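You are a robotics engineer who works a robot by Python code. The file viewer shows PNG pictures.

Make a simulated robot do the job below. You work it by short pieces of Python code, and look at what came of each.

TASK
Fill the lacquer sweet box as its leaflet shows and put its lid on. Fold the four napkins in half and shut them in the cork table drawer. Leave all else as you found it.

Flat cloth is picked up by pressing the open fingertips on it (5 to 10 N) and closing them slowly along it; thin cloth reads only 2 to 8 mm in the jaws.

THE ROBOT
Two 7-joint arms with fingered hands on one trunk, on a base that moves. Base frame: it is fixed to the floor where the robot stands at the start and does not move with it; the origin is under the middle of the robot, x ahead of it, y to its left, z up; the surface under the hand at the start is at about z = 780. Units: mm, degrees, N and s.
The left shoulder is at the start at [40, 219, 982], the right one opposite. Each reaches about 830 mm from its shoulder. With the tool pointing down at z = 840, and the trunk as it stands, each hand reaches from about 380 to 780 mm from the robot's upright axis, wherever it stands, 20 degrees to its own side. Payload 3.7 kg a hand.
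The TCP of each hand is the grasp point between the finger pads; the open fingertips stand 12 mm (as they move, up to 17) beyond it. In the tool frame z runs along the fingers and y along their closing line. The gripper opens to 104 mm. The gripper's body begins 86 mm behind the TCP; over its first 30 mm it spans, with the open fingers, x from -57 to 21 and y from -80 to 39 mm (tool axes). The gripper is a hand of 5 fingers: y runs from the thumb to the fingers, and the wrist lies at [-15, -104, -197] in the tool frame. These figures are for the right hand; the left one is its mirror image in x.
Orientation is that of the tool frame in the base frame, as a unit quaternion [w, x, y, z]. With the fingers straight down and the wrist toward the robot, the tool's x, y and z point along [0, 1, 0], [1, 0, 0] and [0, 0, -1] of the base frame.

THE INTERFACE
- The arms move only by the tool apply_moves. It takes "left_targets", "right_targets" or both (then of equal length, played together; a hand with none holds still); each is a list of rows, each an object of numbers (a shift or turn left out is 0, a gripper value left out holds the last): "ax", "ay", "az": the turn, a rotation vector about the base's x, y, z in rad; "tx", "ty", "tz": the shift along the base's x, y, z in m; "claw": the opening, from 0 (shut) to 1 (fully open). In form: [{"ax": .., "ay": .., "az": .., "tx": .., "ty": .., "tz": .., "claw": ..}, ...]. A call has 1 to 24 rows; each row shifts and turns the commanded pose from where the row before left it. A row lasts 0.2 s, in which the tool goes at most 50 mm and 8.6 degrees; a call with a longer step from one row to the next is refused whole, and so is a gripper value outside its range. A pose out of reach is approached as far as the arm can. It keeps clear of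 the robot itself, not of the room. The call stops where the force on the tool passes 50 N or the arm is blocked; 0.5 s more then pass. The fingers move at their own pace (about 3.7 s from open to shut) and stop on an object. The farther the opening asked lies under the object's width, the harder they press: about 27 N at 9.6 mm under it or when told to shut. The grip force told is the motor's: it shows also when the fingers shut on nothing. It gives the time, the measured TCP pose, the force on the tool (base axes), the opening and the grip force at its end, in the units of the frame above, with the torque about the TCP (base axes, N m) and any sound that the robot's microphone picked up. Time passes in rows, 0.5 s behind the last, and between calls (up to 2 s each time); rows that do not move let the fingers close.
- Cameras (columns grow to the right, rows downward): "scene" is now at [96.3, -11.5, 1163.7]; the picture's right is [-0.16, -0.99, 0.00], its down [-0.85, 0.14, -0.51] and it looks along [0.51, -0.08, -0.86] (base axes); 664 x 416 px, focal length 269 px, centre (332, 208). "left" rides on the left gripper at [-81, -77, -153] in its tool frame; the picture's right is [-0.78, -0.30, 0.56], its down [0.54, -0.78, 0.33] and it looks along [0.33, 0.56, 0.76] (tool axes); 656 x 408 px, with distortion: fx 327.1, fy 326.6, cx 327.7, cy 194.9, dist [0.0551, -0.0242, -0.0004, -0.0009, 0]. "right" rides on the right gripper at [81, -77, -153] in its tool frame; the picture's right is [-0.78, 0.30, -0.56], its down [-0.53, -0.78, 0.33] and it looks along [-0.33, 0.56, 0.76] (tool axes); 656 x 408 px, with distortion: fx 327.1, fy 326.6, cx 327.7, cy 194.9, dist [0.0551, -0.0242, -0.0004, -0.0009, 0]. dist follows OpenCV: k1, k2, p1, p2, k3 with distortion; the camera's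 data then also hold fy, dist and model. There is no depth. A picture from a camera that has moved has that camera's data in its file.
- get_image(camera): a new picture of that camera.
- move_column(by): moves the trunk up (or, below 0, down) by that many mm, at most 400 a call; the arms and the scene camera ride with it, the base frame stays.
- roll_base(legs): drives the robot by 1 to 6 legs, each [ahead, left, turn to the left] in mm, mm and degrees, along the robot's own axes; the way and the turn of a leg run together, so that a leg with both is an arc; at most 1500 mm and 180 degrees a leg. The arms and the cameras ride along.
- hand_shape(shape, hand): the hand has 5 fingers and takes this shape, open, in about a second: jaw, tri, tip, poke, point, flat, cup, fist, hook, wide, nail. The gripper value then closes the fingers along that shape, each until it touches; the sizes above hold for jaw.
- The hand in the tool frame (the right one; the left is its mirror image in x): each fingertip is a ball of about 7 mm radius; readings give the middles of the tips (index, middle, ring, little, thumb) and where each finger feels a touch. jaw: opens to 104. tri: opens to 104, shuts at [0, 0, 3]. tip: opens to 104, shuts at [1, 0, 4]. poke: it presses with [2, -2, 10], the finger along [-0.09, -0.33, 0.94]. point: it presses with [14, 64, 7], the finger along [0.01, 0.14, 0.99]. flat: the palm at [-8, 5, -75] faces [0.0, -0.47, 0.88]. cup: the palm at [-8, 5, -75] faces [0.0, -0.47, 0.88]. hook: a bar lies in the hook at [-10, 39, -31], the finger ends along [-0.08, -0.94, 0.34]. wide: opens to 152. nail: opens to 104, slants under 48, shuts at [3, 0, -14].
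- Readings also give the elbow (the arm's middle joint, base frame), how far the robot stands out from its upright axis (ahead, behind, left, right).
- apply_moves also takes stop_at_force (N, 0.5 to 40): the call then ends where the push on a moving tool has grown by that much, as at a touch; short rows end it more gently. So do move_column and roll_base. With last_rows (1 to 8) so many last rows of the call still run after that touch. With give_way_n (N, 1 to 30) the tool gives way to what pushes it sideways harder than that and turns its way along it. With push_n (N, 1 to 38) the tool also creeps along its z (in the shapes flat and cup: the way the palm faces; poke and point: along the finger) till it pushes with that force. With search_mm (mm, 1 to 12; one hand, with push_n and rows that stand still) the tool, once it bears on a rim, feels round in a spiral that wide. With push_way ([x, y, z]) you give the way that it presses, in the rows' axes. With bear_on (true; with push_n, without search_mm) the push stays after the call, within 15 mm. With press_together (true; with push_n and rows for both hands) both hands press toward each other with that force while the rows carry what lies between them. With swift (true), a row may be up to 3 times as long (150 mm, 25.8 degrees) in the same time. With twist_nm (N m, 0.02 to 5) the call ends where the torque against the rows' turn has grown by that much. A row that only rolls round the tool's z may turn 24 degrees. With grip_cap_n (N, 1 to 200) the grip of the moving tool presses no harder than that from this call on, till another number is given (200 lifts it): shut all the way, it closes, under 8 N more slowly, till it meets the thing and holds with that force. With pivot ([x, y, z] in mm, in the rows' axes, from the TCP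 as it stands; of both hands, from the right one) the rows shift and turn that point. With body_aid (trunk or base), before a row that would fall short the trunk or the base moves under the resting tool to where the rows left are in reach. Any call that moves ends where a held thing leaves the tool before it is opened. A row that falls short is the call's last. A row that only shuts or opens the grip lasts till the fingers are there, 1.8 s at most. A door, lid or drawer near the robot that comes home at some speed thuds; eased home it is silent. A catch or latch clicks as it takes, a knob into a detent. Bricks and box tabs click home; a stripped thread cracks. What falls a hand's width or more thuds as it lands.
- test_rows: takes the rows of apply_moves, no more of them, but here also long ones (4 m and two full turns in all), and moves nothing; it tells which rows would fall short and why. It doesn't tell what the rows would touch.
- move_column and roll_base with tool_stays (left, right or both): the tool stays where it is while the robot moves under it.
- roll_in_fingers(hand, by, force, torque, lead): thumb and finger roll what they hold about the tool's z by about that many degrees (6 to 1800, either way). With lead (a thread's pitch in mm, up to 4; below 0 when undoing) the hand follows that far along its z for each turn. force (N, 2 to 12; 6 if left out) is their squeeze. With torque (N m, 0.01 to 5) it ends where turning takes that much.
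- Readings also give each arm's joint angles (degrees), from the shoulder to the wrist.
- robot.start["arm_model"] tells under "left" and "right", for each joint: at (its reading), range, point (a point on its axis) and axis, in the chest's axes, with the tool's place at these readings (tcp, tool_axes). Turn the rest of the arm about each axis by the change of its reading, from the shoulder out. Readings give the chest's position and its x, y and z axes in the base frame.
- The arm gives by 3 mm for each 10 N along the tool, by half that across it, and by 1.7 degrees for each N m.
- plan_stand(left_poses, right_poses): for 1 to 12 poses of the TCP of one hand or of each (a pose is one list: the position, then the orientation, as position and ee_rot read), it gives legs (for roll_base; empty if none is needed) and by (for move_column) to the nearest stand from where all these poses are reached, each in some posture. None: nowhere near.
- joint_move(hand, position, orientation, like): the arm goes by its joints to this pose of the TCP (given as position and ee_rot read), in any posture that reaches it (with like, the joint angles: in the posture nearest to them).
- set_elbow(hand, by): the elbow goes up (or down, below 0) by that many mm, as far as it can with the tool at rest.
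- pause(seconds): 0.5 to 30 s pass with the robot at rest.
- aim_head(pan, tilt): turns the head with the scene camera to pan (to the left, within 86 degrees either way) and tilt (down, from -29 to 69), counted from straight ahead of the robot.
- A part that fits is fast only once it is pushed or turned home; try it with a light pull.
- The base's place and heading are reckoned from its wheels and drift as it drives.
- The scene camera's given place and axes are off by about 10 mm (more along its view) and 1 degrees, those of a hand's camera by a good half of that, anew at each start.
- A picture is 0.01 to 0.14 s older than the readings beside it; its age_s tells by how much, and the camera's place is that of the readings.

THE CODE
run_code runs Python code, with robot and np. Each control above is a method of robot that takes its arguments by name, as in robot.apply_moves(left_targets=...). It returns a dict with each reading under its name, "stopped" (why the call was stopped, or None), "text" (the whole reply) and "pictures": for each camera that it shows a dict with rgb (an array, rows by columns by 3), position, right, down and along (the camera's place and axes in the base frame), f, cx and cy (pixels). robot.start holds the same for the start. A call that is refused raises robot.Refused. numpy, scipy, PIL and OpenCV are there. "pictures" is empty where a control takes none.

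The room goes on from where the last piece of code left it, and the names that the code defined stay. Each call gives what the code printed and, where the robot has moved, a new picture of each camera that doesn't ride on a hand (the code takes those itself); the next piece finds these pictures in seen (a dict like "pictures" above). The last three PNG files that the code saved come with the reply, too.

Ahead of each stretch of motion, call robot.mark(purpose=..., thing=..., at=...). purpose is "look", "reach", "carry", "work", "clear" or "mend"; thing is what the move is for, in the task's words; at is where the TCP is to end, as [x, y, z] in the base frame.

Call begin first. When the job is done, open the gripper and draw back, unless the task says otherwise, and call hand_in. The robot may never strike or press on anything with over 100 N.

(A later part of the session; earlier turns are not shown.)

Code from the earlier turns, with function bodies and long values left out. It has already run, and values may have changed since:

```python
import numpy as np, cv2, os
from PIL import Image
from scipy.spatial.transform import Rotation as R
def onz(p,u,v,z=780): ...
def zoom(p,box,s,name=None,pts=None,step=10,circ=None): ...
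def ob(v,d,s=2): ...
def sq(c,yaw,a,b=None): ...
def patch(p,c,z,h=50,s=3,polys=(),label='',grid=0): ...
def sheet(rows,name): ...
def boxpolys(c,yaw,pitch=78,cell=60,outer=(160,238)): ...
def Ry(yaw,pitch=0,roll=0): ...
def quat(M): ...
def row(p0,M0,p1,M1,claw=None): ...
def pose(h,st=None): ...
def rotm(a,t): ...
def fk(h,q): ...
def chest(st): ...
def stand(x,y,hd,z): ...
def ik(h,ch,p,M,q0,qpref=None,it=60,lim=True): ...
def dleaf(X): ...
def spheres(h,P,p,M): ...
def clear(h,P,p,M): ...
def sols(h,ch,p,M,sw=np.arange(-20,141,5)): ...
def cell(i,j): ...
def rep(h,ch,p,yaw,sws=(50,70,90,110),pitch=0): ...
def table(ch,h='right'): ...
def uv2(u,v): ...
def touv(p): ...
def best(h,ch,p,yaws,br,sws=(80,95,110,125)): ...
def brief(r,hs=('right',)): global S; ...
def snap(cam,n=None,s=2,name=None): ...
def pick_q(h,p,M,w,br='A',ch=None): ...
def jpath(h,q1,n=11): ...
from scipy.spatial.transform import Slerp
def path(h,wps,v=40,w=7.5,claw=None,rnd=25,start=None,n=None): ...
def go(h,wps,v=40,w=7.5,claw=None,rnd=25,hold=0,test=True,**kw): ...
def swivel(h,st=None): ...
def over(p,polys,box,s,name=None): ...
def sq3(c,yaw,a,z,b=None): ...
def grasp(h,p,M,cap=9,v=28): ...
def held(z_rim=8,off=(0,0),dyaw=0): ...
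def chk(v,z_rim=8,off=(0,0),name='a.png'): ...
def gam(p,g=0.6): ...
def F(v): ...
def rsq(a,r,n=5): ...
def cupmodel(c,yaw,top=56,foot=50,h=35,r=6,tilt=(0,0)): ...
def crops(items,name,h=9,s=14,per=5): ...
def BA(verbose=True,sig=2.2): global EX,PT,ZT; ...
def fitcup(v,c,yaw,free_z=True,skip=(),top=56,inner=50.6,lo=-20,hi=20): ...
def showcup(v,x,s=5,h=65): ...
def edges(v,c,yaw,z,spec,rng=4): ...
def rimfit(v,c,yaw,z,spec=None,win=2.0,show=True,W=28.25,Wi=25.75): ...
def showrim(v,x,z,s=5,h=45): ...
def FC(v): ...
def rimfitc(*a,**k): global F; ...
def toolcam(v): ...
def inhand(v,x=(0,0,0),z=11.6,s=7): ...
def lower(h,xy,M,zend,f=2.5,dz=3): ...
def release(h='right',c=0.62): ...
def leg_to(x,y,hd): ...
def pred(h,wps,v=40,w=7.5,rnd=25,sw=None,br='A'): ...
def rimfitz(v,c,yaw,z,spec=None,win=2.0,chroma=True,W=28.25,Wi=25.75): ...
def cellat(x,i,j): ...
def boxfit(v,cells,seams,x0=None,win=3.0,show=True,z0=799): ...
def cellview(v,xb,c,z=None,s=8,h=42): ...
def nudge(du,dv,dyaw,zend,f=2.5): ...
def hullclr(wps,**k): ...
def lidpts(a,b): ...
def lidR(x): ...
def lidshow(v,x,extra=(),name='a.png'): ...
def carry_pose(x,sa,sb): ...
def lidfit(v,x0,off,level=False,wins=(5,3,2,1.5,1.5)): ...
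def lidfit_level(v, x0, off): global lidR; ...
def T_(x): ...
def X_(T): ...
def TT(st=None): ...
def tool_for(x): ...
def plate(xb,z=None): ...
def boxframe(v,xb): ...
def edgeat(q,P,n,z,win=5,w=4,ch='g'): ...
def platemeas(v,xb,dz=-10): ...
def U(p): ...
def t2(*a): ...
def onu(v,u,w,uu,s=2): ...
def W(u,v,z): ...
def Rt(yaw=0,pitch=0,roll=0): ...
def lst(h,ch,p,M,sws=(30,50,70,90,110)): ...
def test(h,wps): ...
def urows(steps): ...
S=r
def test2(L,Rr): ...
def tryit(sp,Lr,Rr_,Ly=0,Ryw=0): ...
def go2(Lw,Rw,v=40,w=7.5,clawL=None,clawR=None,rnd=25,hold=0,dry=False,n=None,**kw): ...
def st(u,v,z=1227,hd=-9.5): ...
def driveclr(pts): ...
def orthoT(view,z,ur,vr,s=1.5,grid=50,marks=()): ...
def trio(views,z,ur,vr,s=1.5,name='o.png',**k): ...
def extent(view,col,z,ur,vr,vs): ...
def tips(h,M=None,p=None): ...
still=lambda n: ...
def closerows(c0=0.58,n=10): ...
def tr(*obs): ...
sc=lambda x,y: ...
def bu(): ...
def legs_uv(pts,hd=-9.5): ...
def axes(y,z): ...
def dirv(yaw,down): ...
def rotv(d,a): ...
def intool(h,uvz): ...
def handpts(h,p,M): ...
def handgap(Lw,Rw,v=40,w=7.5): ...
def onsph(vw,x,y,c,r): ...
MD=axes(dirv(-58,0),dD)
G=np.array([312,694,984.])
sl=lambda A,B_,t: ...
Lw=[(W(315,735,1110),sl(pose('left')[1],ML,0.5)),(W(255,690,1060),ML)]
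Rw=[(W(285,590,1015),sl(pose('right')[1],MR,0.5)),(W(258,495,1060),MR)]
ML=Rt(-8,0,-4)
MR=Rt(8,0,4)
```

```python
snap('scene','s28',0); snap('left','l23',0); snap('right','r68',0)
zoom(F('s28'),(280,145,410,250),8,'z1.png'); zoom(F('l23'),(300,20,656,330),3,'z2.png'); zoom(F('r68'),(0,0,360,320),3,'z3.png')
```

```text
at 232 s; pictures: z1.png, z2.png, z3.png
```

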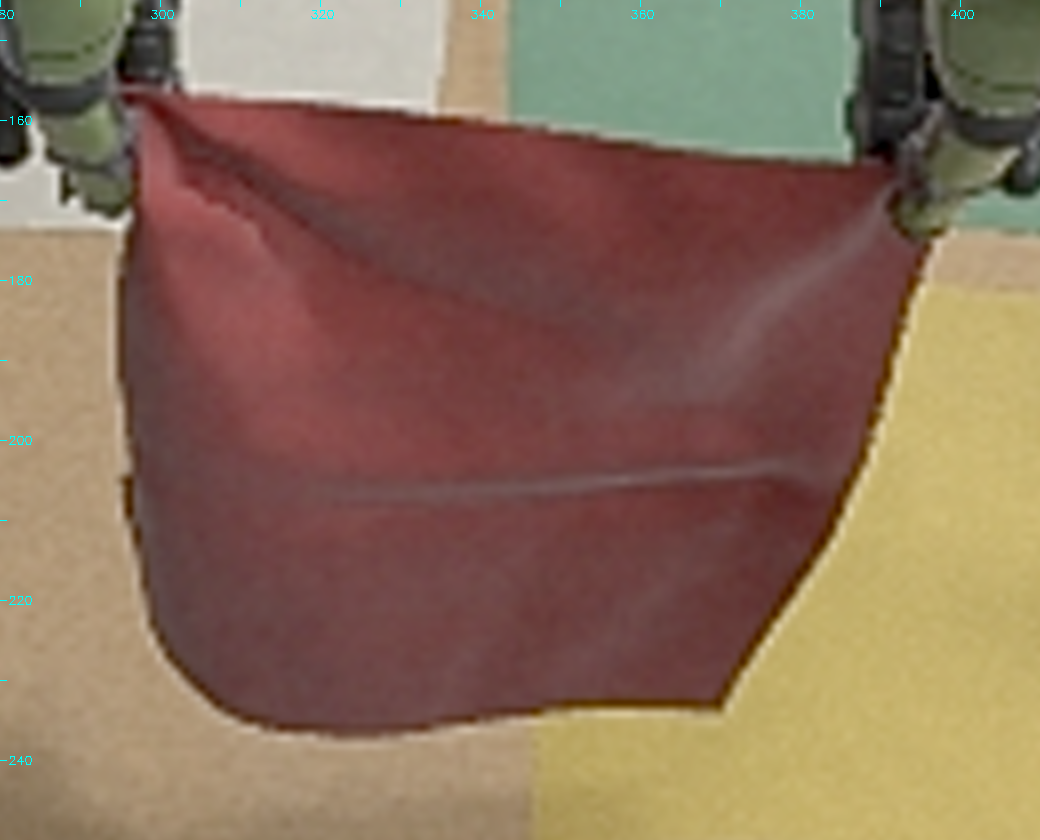

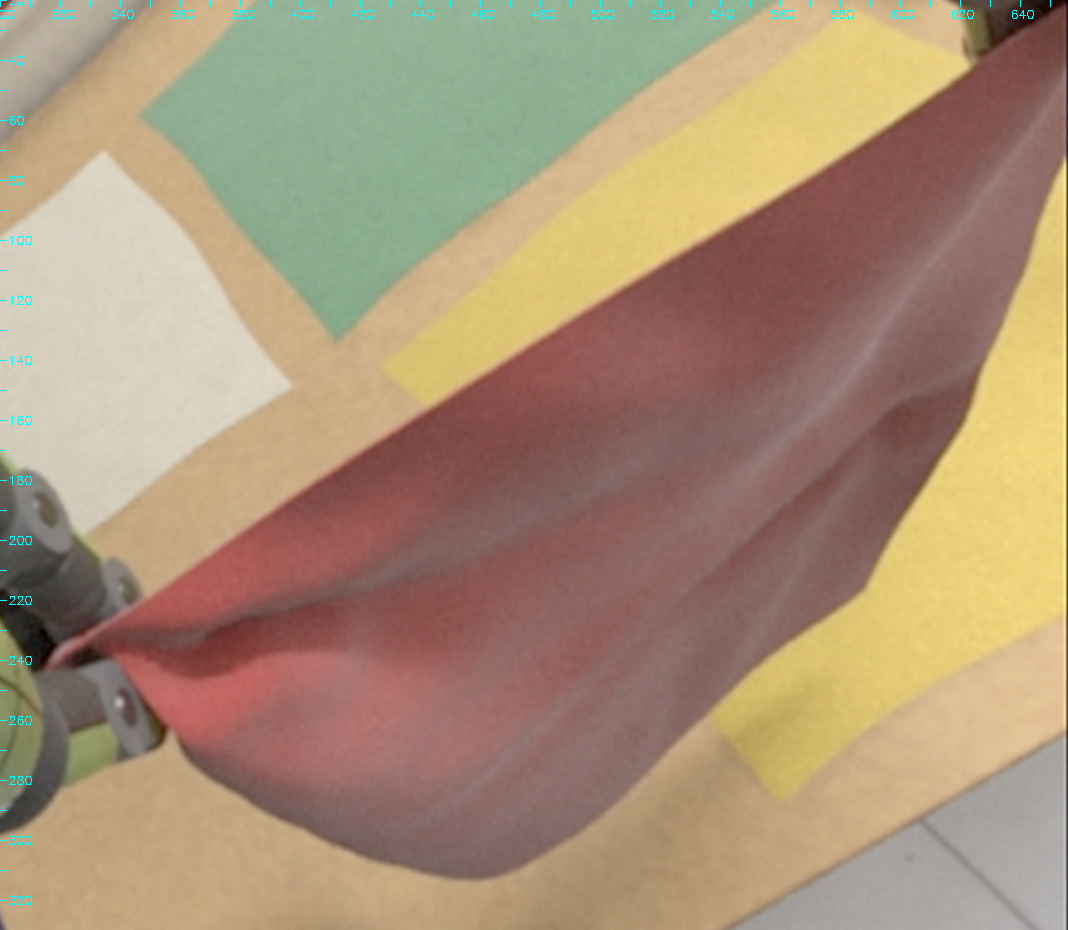

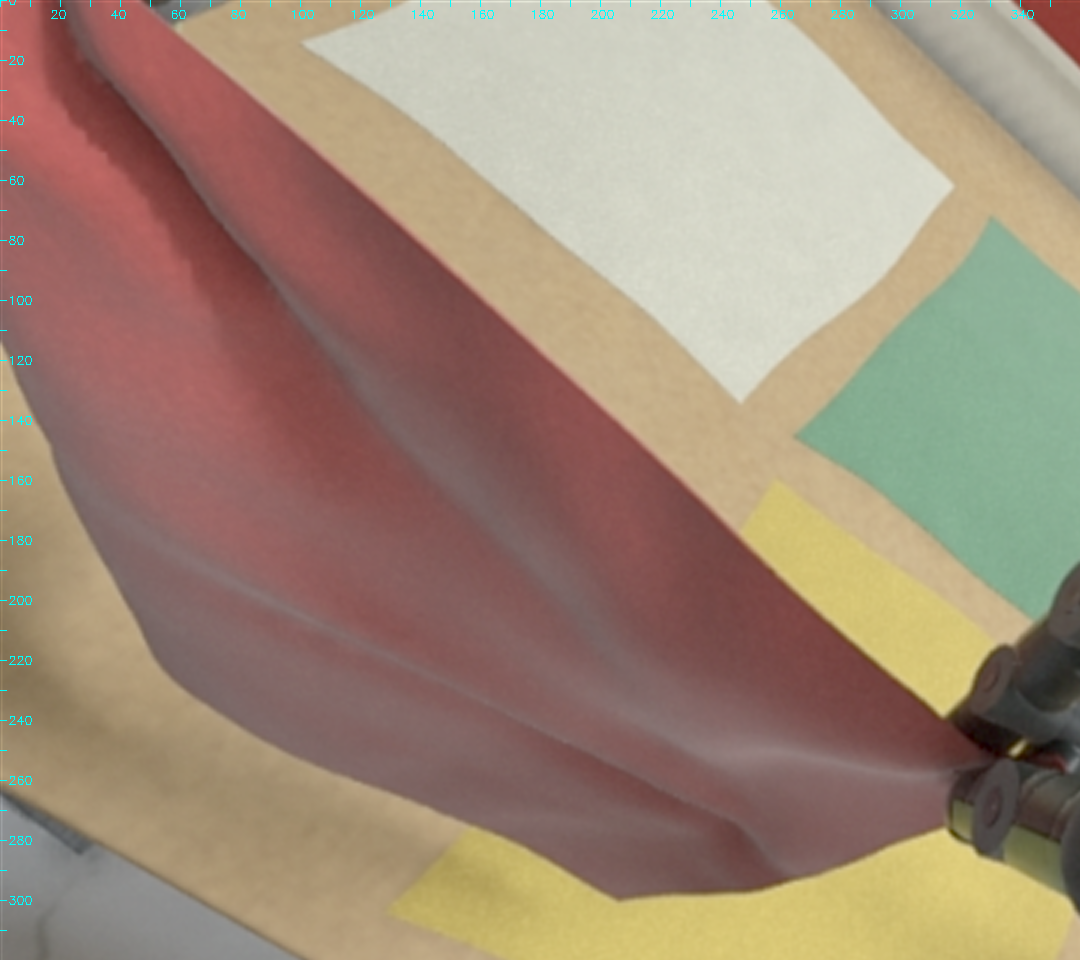

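```python
print('C',tr(('s28',370.3,233.7),('l23',588.5,216.5),('r68',206,300)))
print('crease R',tr(('s28',377,204),('l23',597,156),('r68',245,274)), 'M',tr(('s28',385.5,207),('l23',624,150),('r68',262,292)))
print('bottom left bulge',tr(('s28',315,236.5),('l23',470,310)),tr(('s28',305,230),('r68',57,226)))
print('B?',onsph('s28',295.5,204,pose('left')[0],235))
print('top edge L',tr(('s28',296,156.5),('l23',318,240)))
```

```text
C (array([248., 514., 824.]), [1.3, 3.6, 2.7])
crease R (array([258., 513., 938.]), [1.7, 4.0, 2.4]) M (array([256., 492., 929.]), [2.5, 6.7, 4.6])
bottom left bulge (array([224., 659., 851.]), [4.3, 4.3]) (array([232., 669., 859.]), [11.1, 11.1])
B? ([array([  66.,  651., 1195.]), array([331., 713., 839.])], np.float64(50135.56563377491))
top edge L (array([ 235.,  677., 1106.]), [2.8, 2.8])
at 232 s; pictures: none, as the robot has not moved
```

```python
robot.mark(purpose='carry',thing='red napkin',at=W(90,-90,920).tolist())
driveclr([(-370,380),(-400,25)])
r=brief(robot.roll_base(legs=legs_uv([(-370,380),(-400,25)])),('left','right'))
snap('scene','s29',2,'scene.png'); snap('left','l24',1,'left.png'); snap('right','r69',1,'right.png')
print(U(pose('left')[0]),U(pose('right')[0]),bu(),S['left_fingertips'],S['right_fingertips'])
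```

```text
[(188, 404), (178, 386), (171, 370), (168, 355), (169, 342), (173, 331), (180, 322), (190, 316), (203, 312), (218, 311), (232, 312)]
[(232, 312), (235, 299), (238, 289), (240, 283), (243, 282), (246, 285), (249, 287), (251, 290), (254, 294), (257, 297), (259, 299)]
t 236.2 stopped: None
left [  66.7   78.  1060.5] ypr [-17.6  -0.3  -3.9] F [-0.1, 0.1, 0.4] T [0.01, 0.01, 0.0] w 0.0 g 10.3 
   q [88.0, 38.9, -81.7, 122.4, 57.1, -83.7, 76.7] elb [-32.1, 429.9, 1221.9] clr 266/2
right [  36.6 -113.2 1059.7] ypr [-1.7 -0.3  4.1] F [-0.3, 0.1, -0.5] T [0.02, -0.08, -0.01] w 0.0 g 10.0 
   q [71.1, 44.0, -61.9, 124.5, 53.7, -90.6, 64.0] elb [-199.0, -384.1, 1159.0] clr 265/2
   base [-393.9, 86.6, -9.8] chest [-391.5, 80.6, 1227.6]
[  53.   88. 1060.] [  55. -106. 1060.] [-402.8   20.4] [[-5.8, 2.9, 3.8], [10.7, 4.0, 4.1], [28.3, 0.4, -0.4], [43.4, 2.1, -12.7], [1.6, -6.8, 3.6]] [[6.1, 3.2, 3.5], [-11.2, 1.1, 4.9], [-26.7, -0.8, 0.3], [-43.5, 2.2, -11.7], [0.0, -7.2, 3.2]]
at 238 s; pictures: scene, scene.png, left.png, right.png
```

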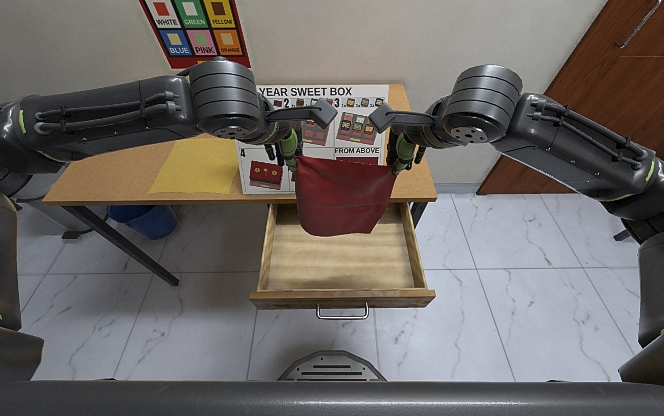

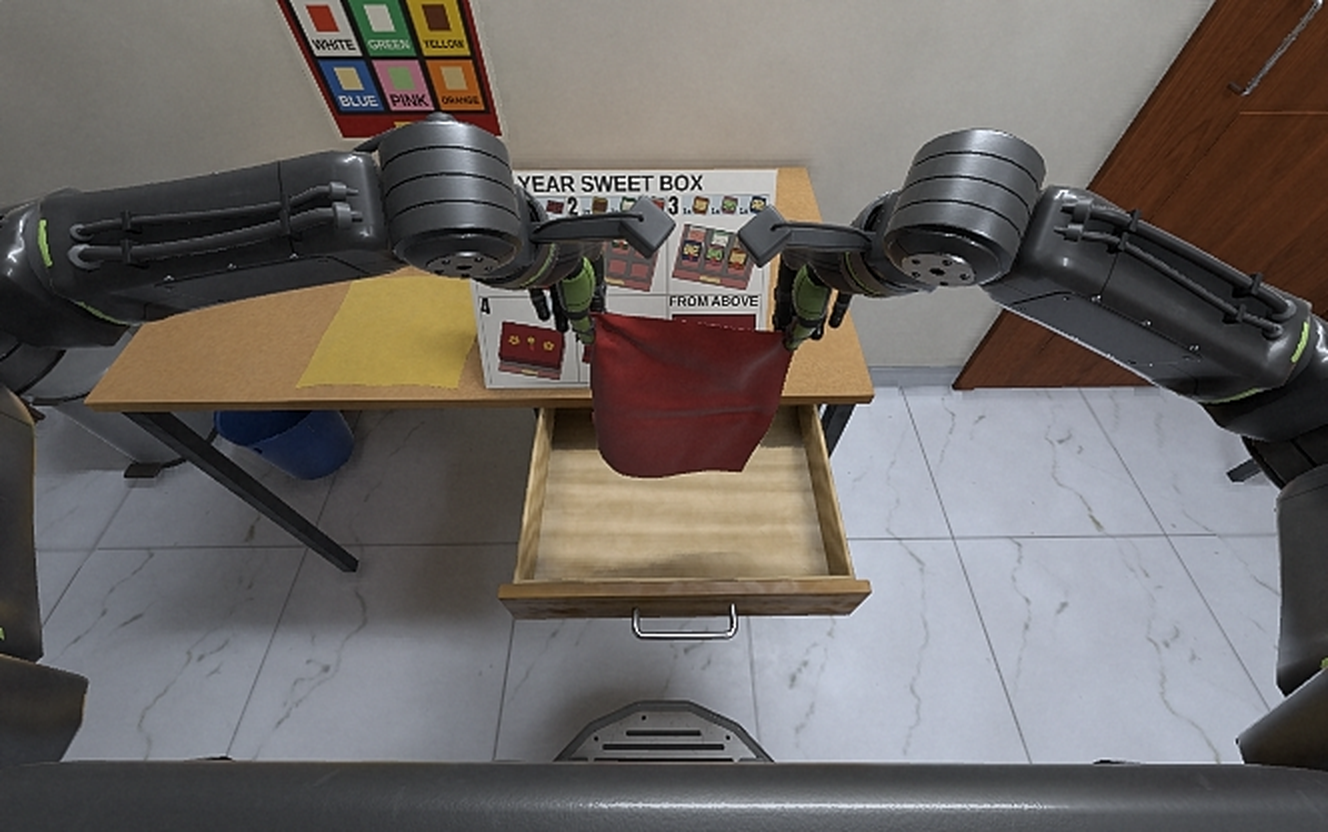

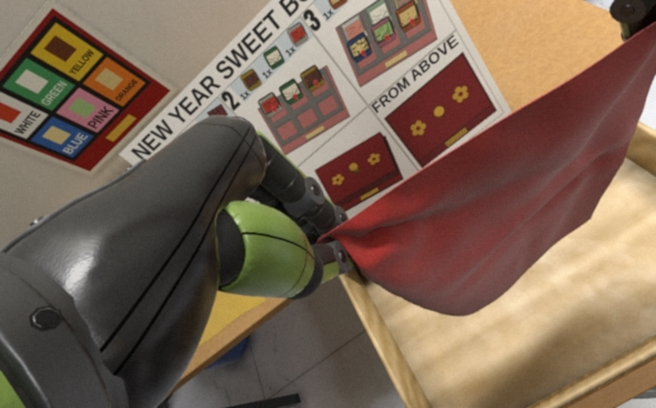

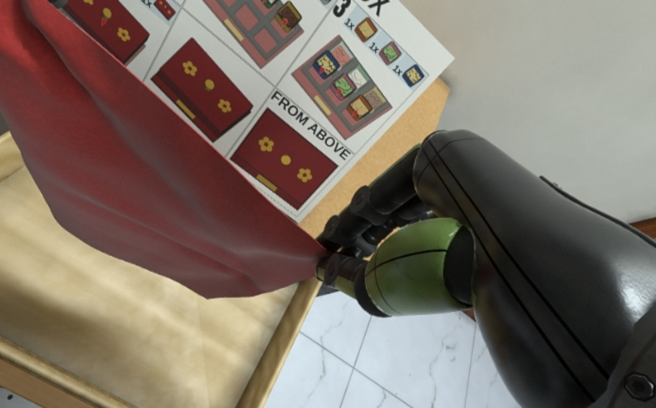

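```python
trio(['s29'],753,(-180,260),(-300,290),1.6,name='z1.png')
trio(['l24','s29','r69'],672,(-120,260),(-260,240),1.1,name='z2.png')
print('table edge',[U(np.array(onz(F('s29'),x,y,781))) for x,y in ((100,202),(250,200),(430,197.5))])
```

```text
table edge [array([174., 711., 781.]), array([186., 262., 781.]), array([ 201., -284.,  781.])]
at 238 s; pictures: z1.png, z2.png
```

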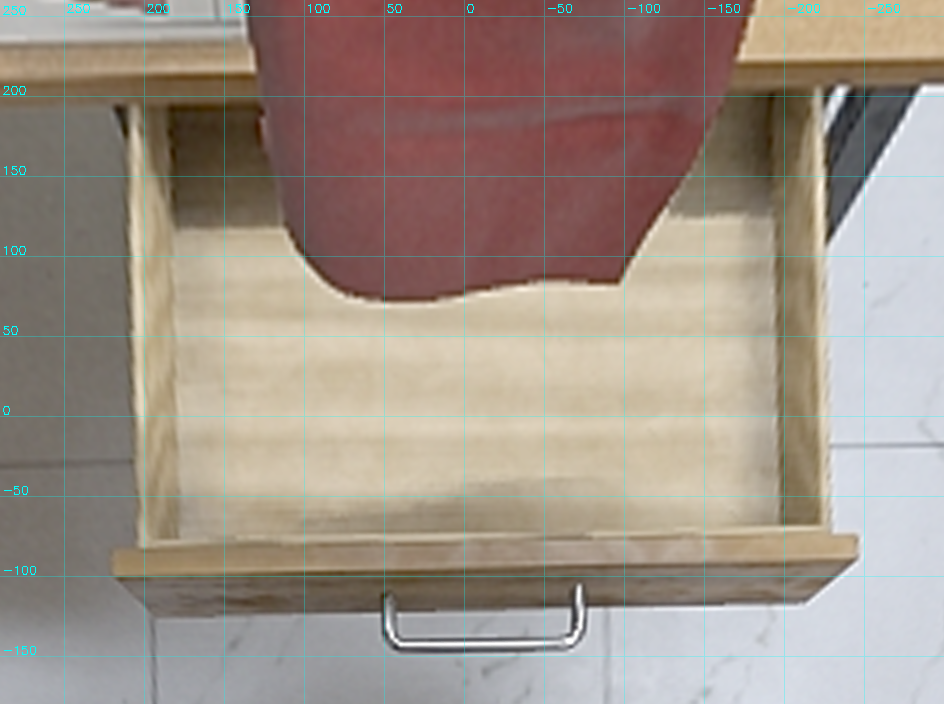

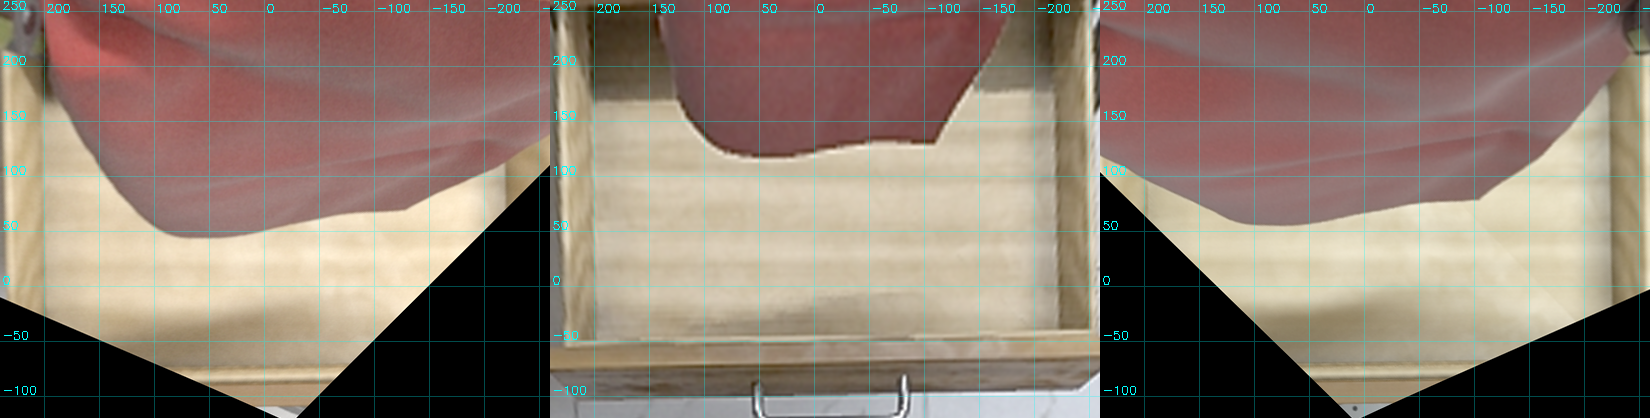

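```python
for l,rr_ in [((0,0,22),(18,-15,4)),((5,0,22),(20,-25,4)),((0,5,28),(20,-25,4)),((10,5,25),(15,-30,4))]:
    Lw=[(W(70,92,1000),Rt(l[0]*.3-5,l[1]*.3,l[2]*.15-3)),(W(95,92,925),Rt(*l))]; Rw=[(W(70,-108,1005),Rt(rr_[0],rr_[1]*.8,4)),(W(95,-108,935),Rt(*rr_))]
    print(l,rr_); handgap(Lw,Rw,20,6); print(lst('left',chest(S),*Lw[-1],(70,90))); go2(Lw,Rw,v=20,w=6,dry=True)
```

```text
(0, 0, 22) (18, -15, 4)
gap [28, 34, 41, 50, 39, 30, 24, 21, 22] 
dist [194, 196, 198, 199, 199, 200, 200, 200, 200]
70:[63, 18, -80, 101, 23, -104, 64] 90:[79, 19, -98, 101, 38, -96, 77]
rows 9 min cam dist 72 every row is in reach
(5, 0, 22) (20, -25, 4)
gap [28, 36, 47, 60, 59, 52, 48, 45, 38] 
dist [194, 196, 197, 199, 200, 200, 200, 200, 200]
70:[64, 17, -80, 98, 24, -107, 67] 90:[79, 17, -98, 98, 40, -99, 81]
rows 9 min cam dist 79 every row is in reach
(0, 5, 28) (20, -25, 4)
gap [28, 36, 47, 58, 57, 50, 45, 39, 33] 
dist [194, 196, 198, 199, 200, 200, 200, 200, 200]
70:[65, 15, -80, 95, 26, -108, 58] 90:[79, 15, -98, 95, 42, -99, 71]
rows 9 min cam dist 78 every row is in reach
(10, 5, 25) (15, -30, 4)
gap [26, 32, 43, 54, 59, 58, 47, 30, 22] 
dist [194, 196, 198, 199, 200, 200, 200, 200, 200]
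70:[66, 13, -79, 91, 29, -110, 67] 90:[80, 13, -97, 91, 46, -101, 79]
rows 9 min cam dist 77 every row is in reach
at 238 s; pictures: scene
```

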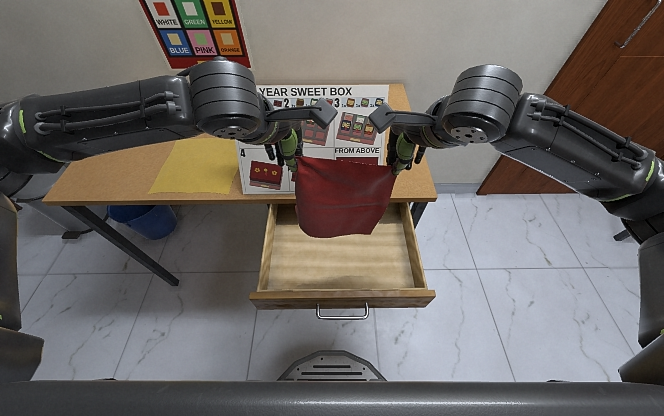

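```python
robot.mark(purpose='work',thing='red napkin (fold in half in the drawer)',at=W(100,-108,930).tolist())
MLr=Rt(5,0,22); MRr=Rt(18,-24,4)
Lw=[(W(70,92,1000),Rt(-3.5,0,0.3)),(W(100,92,920),MLr)]; Rw=[(W(72,-108,1005),Rt(18,-20,4)),(W(104,-108,930),MRr)]
go2(Lw,Rw,v=18,w=5,hold=4)
snap('scene','s30',2,'scene.png'); snap('left','l25',1,'left.png'); snap('right','r70',1,'right.png'); print(S['left_fingertips'],S['right_fingertips'])
```

```text
rows 14 min cam dist 78 every row is in reach
t 241.7 stopped: None
left [114.5  75.9 919.8] ypr [-4.4 -0.3 22.2] F [-0.2, 0.5, 0.4] T [-0.07, -0.02, -0.05] w 0.0 g 9.8 
   q [80.0, 16.6, -99.9, 97.3, 40.0, -97.3, 81.8] elb [-7.0, 311.9, 1169.7] clr 155/2
right [  85.9 -123.2  930.7] ypr [  8.3 -24.    4.1] F [-0.6, -0.1, -0.3] T [0.04, -0.08, 0.0] w 0.0 g 9.7 
   q [44.4, 51.0, -67.9, 118.7, 8.9, -48.3, 65.3] elb [-277.0, -398.0, 1079.9] clr 171/2
   left_mean force : [-0.3, 0.53, 0.33]
   right_mean force : [-0.42, -0.01, -0.2]
   left joints allow a turn about the tool's z of : [160.0, -100.0]
   right joints allow a turn about the tool's z of : [80.0, -40.0]
   base [-393.9, 86.5, -9.8] chest [-391.4, 80.4, 1227.1]
[[-5.8, 2.9, 3.8], [10.7, 4.0, 4.1], [28.3, 0.4, -0.4], [43.4, 2.1, -12.7], [1.6, -6.8, 3.6]] [[6.1, 3.2, 3.5], [-11.2, 1.1, 4.9], [-26.7, -0.8, 0.3], [-43.5, 2.2, -11.7], [0.0, -7.2, 3.2]]
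at 242 s; pictures: scene, scene.png, left.png, right.png
```

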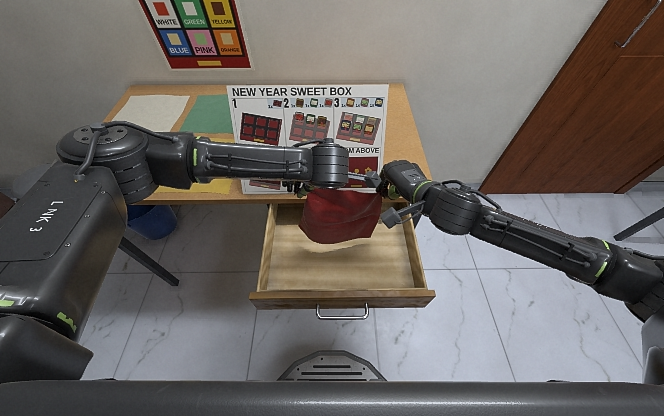

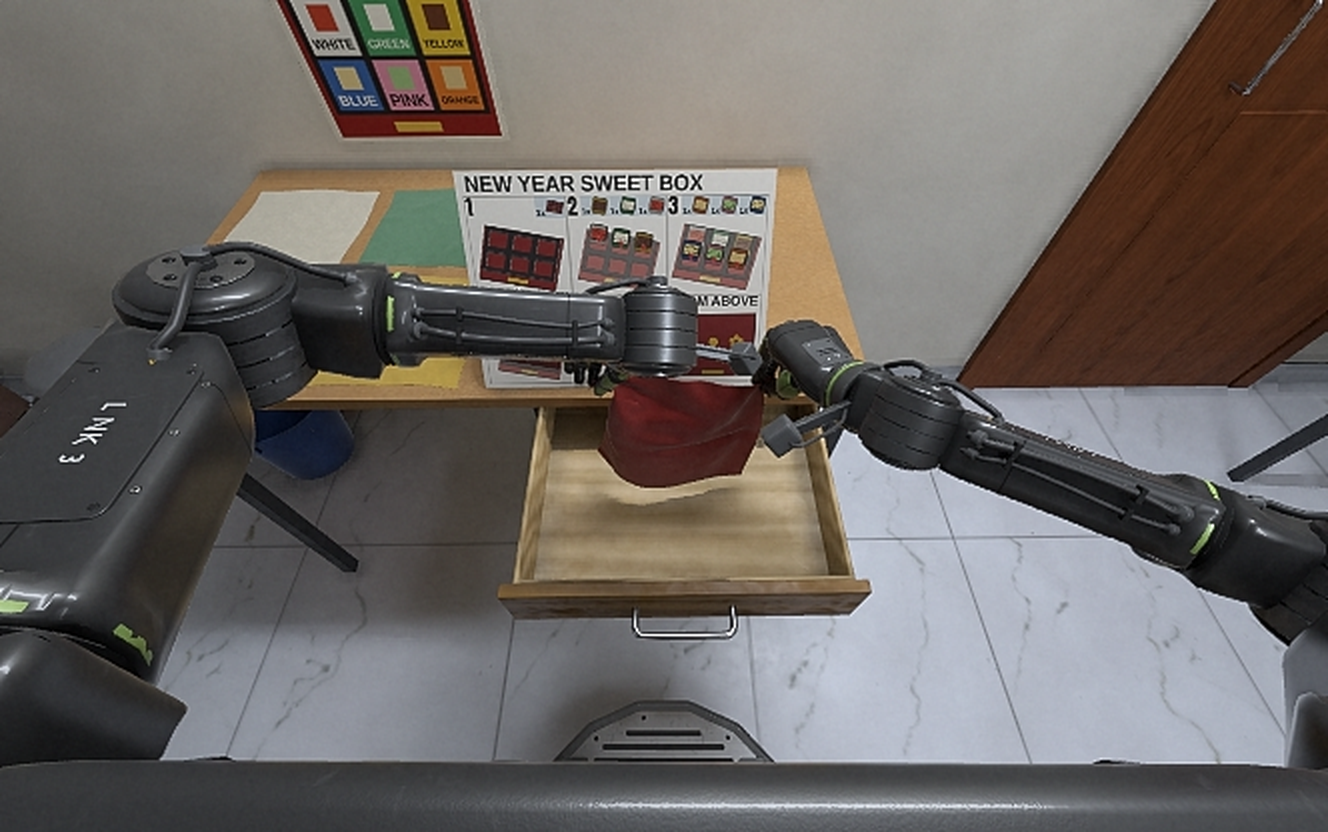

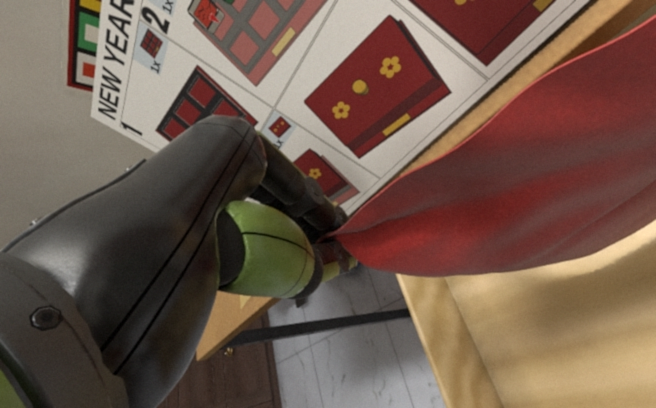

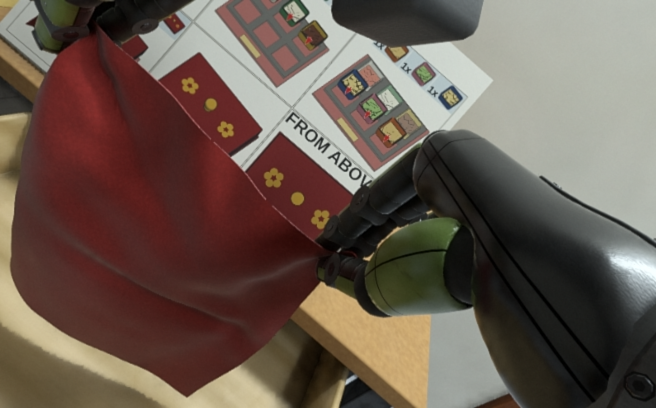

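```python
snap('scene','s31',0); snap('left','l26',0); snap('right','r71',0)
zoom(F('s31'),(280,175,400,265),9,'z1.png'); zoom(F('r71'),(0,0,340,408),2.5,'z2.png')
print('C',tr(('s31',370.5,236.5),('r71',187.5,397)))
print('B',onsph('s31',299,225,pose('left')[0],232))
print('bulge',tr(('s31',325,243.5),('r71',45,322)))
```

```text
C (array([ 122., -111.,  677.]), [2.2, 2.2])
B ([array([ -80.,   65., 1063.]), array([152., 120., 695.])], np.float64(48057.863008652756))
bulge (array([101.,  34., 662.]), [2.8, 2.8])
at 242 s; pictures: z1.png, z2.png
```

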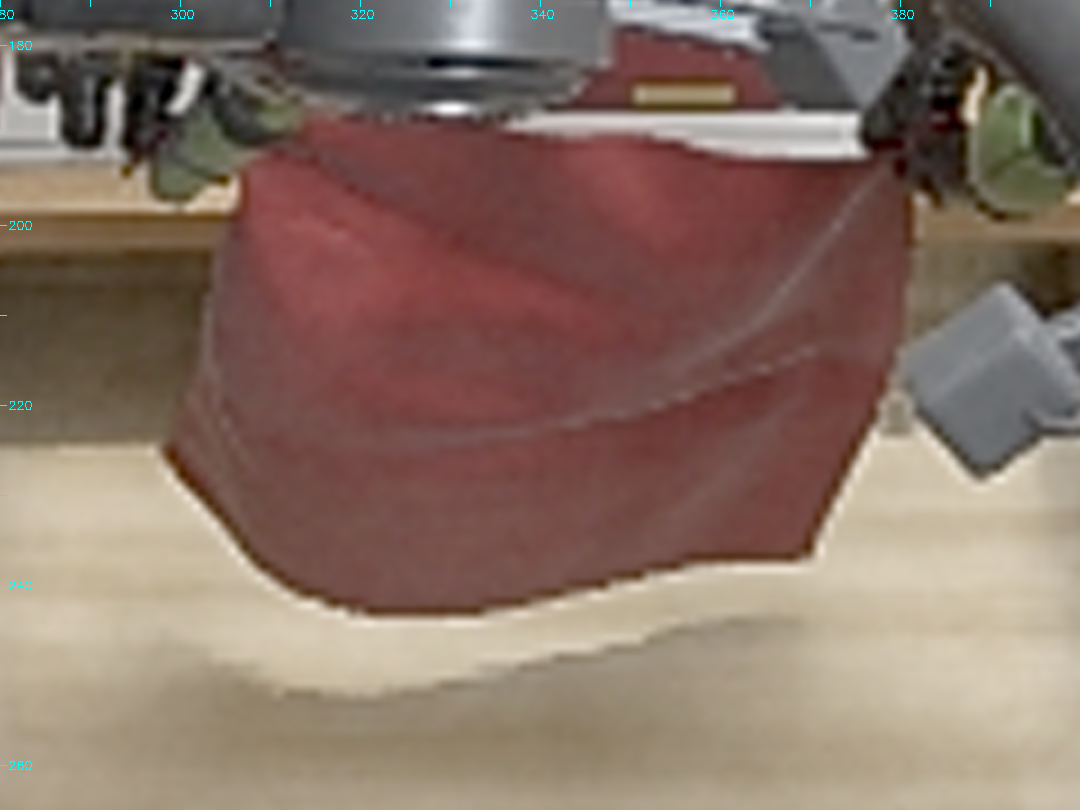

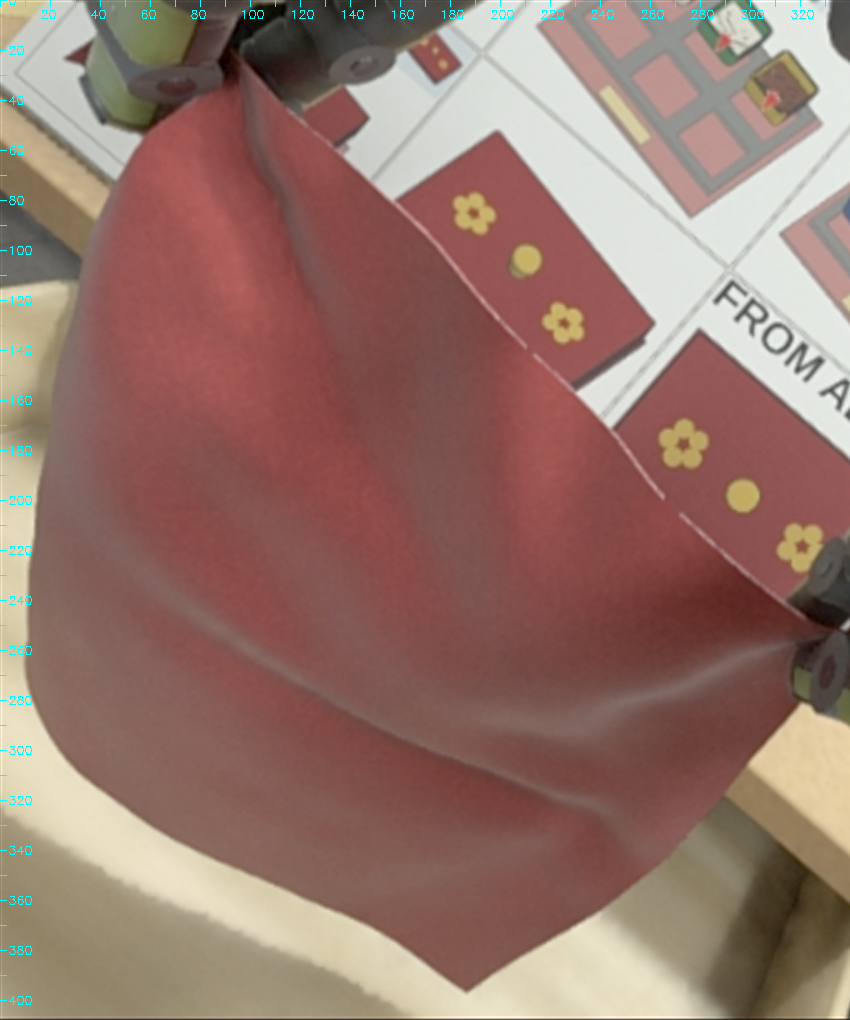

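```python
prof=[(88,906),(35,880),(-15,842),(-40,803)]
Lw=[(W(u-3,97,z-10),MLr) for u,z in prof]; Rw=[(W(u+2,-111,z),MRr) for u,z in prof]
go2(Lw,Rw,v=16,rnd=20,hold=2)
snap('scene','s32',2,'scene.png'); snap('left','l27',1,'left.png'); snap('right','r72',1,'right.png'); print(S['left_fingertips'],S['right_fingertips'])
```

```text
rows 16 min cam dist 89 every row is in reach
t 245.5 stopped: None
left [-26.9 102.5 793.5] ypr [-4.6  0.3 21.8] F [-0.7, -0.3, 0.5] T [-0.03, -0.05, -0.04] w 0.0 g 10.1 
   q [62.8, 15.6, -112.8, 108.9, 25.1, -103.9, 102.8] elb [-39.0, 313.0, 1079.9] clr 220/2
right [ -56.4 -103.   803.5] ypr [  9.  -23.9   3.9] F [-0.4, 0.4, -0.2] T [0.03, -0.07, -0.02] w 0.0 g 10.2 
   q [11.5, 53.2, -67.9, 121.8, -33.2, -44.2, 84.4] elb [-384.1, -388.1, 1029.0] clr 237/2
   left_mean force : [-0.64, -0.08, 0.42]
   right_mean force : [-0.33, 0.48, -0.21]
   left joints allow a turn about the tool's z of : [90.0, -70.0]
   right joints allow a turn about the tool's z of : [90.0, -240.0]
   base [-393.9, 86.5, -9.8] chest [-393.0, 80.5, 1228.3]
[[-5.8, 2.9, 3.8], [10.7, 4.0, 4.1], [28.3, 0.4, -0.4], [43.4, 2.1, -12.7], [1.6, -6.8, 3.6]] [[6.1, 3.2, 3.5], [-11.2, 1.1, 4.9], [-26.7, -0.8, 0.3], [-43.5, 2.2, -11.7], [0.0, -7.2, 3.2]]
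at 246 s; pictures: scene, scene.png, left.png, right.png
```

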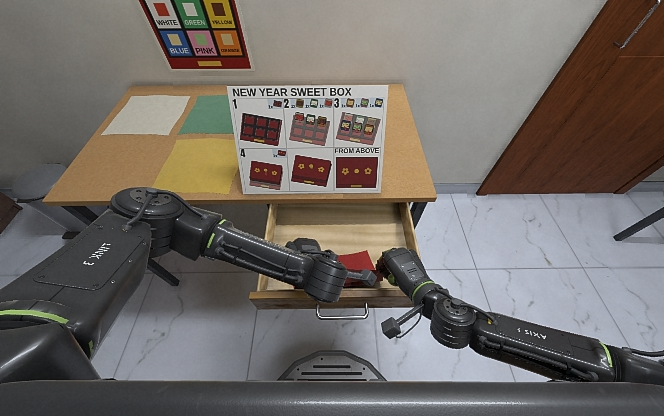

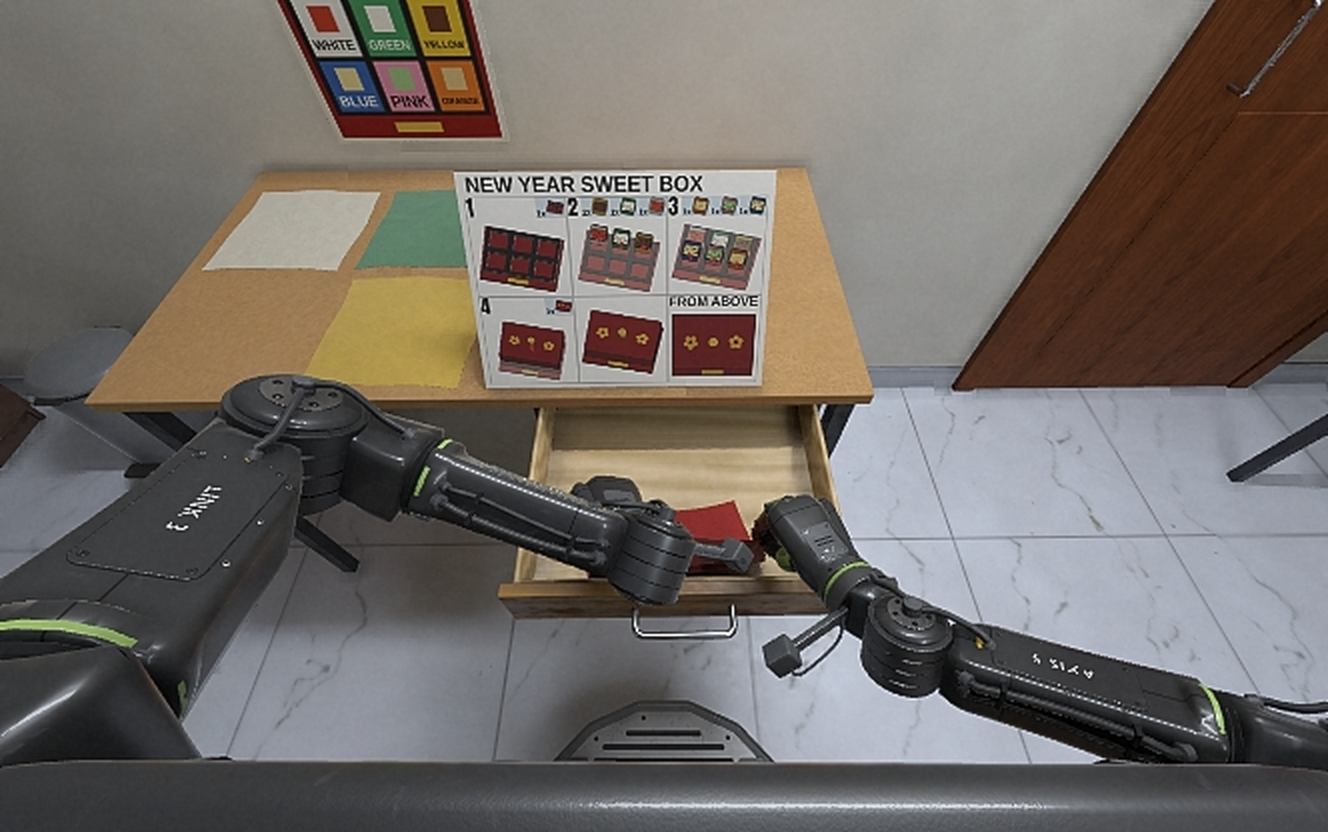

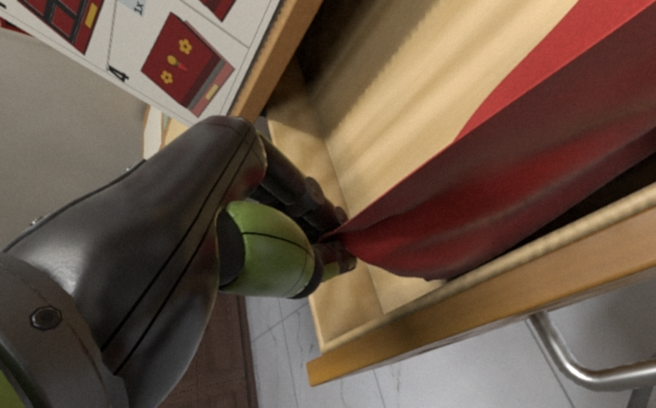

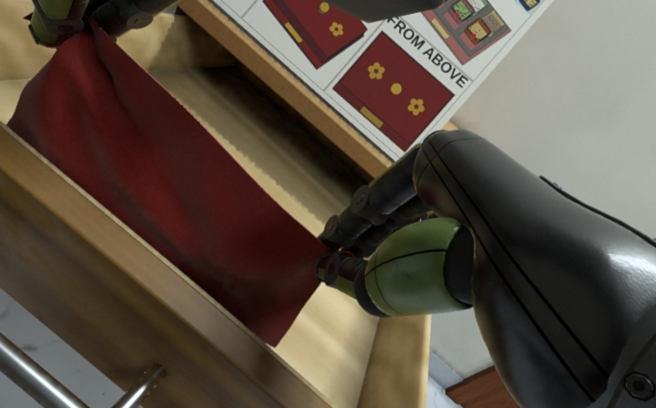

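```python
trio(['l27','s32'],674,(-100,220),(-230,220),1.8,name='z2.png')
```

```text
at 246 s; pictures: z2.png
```

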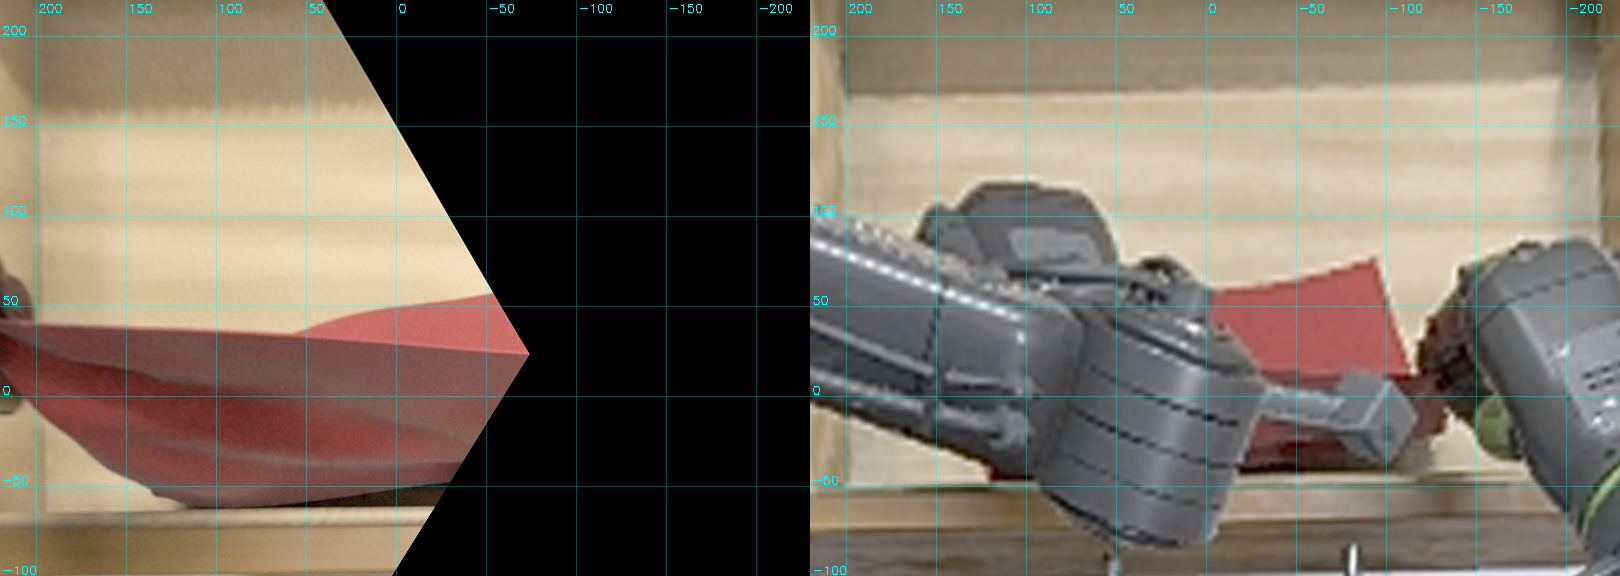

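```python
ML2=Rt(-3,16,0); MR2=Rt(14,8,4)
Lw=[(W(-35,100,795),ML2)]; Rw=[(W(-28,-107,800),MR2)]
handgap(Lw,Rw,20,6)
go2(Lw,Rw,v=16,w=5,hold=1)
snap('scene','s33',2,'scene.png'); snap('left','l28',1,'left.png'); snap('right','r73',1,'right.png')
trio(['l28','s33','r73'],674,(-100,150),(-200,200),1.4,name='z2.png')
```

```text
gap [40, 35, 31, 28, 26, 26, 27] 
dist [207, 207, 207, 207, 207, 207, 207]
rows 9 min cam dist 77 every row is in reach
t 247.7 stopped: None
left [-17.1 104.2 795. ] ypr [-12.6  16.   -0.1] F [-0.9, -2.8, 0.0] T [0.09, -0.08, 0.01] w 0.0 g 10.0 
   q [65.4, 33.6, -105.1, 112.8, 36.6, -71.9, 90.4] elb [-47.9, 407.9, 1108.9] clr 192/2
right [-44.7 -99.6 800.1] ypr [4.3 8.  4.2] F [0.0, 2.6, 0.0] T [0.03, -0.1, -0.02] w 0.0 g 10.4 
   q [36.2, 45.7, -72.7, 118.3, 24.4, -67.3, 61.4] elb [-284.9, -375.0, 1042.0] clr 195/2
   left joints allow a turn about the tool's z of : [50.0, -110.0]
   right joints allow a turn about the tool's z of : [60.0, -220.0]
   base [-393.9, 86.5, -9.8] chest [-391.7, 81.8, 1227.6]
at 248 s; pictures: scene, left.png, right.png, z2.png
```

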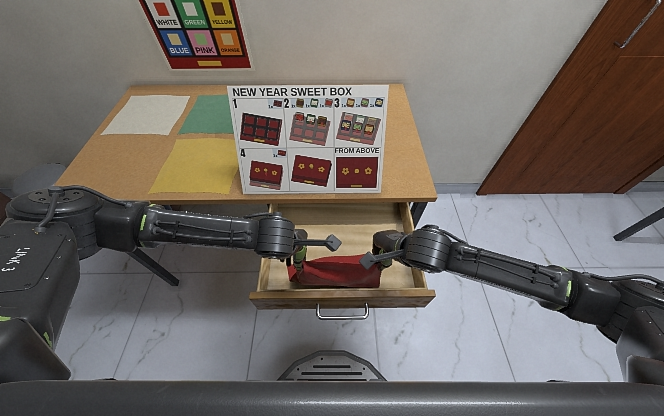

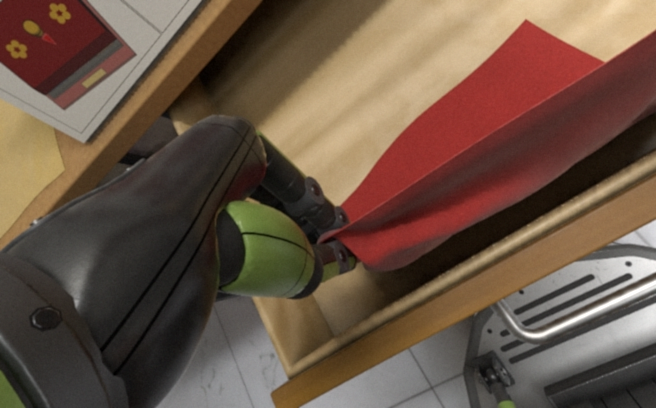

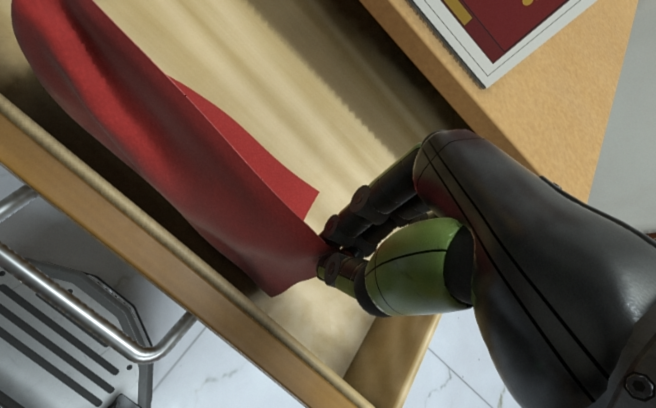

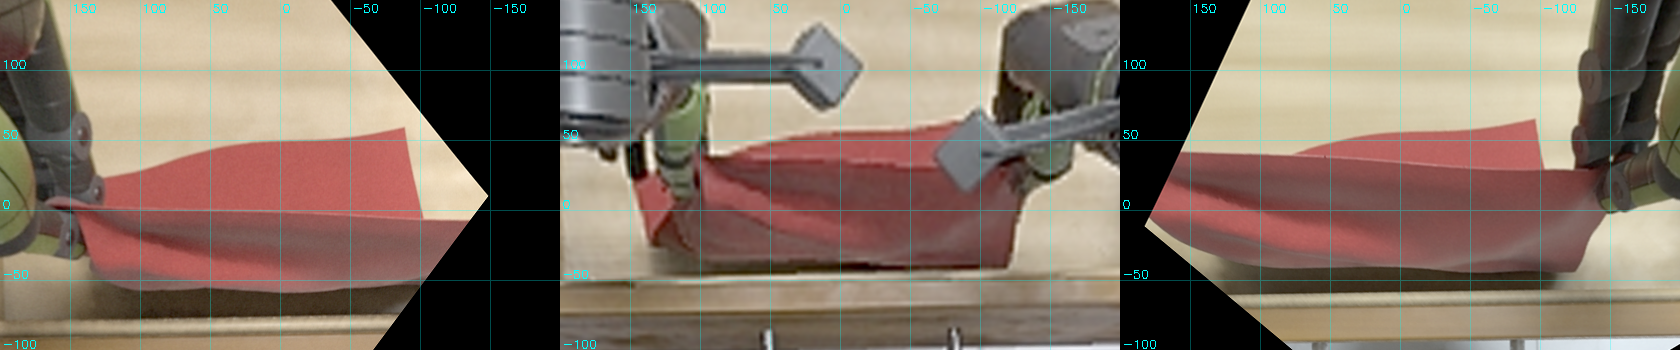

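```python
ML2=Rt(0,16,0); MR2=Rt(16,12,4)
Lw=[(W(-5,104,778),ML2),(W(18,108,742),ML2)]; Rw=[(W(10,-97,782),MR2),(W(42,-92,745),MR2)]
handgap(Lw,Rw,20,6)
go2(Lw,Rw,v=14,w=5,hold=1)
snap('scene','s34',2,'scene.png'); snap('left','l29',1,'left.png'); snap('right','r74',1,'right.png')
trio(['l29','s34','r74'],674,(-100,150),(-200,200),1.4,name='z2.png')
```

```text
gap [24, 20, 16, 15, 14, 13] 
dist [204, 203, 202, 201, 201, 201]
rows 9 min cam dist 64 every row is in reach
t 250.6 stopped: None
left [ 35.3 104.7 741.5] ypr [-9.3 15.9 -0.1] F [-0.6, -1.0, 0.6] T [0.05, -0.08, 0.01] w 0.0 g 9.8 
   q [62.0, 29.7, -105.0, 95.6, 37.0, -62.4, 86.3] elb [-48.8, 389.0, 1089.8] clr 129/2
right [ 25.6 -98.4 744.6] ypr [ 6.5 12.   3.8] F [-0.3, 0.8, 0.0] T [0.03, -0.08, -0.01] w 0.0 g 9.6 
   q [40.7, 34.5, -73.3, 93.5, 33.4, -58.9, 48.4] elb [-238.9, -332.2, 1026.1] clr 107/2
   left joints allow a turn about the tool's z of : [40.0, -120.0]
   right joints allow a turn about the tool's z of : [140.0, -110.0]
   base [-393.9, 86.5, -9.8] chest [-391.4, 81.4, 1228.4]
at 251 s; pictures: scene, left.png, right.png, z2.png
```

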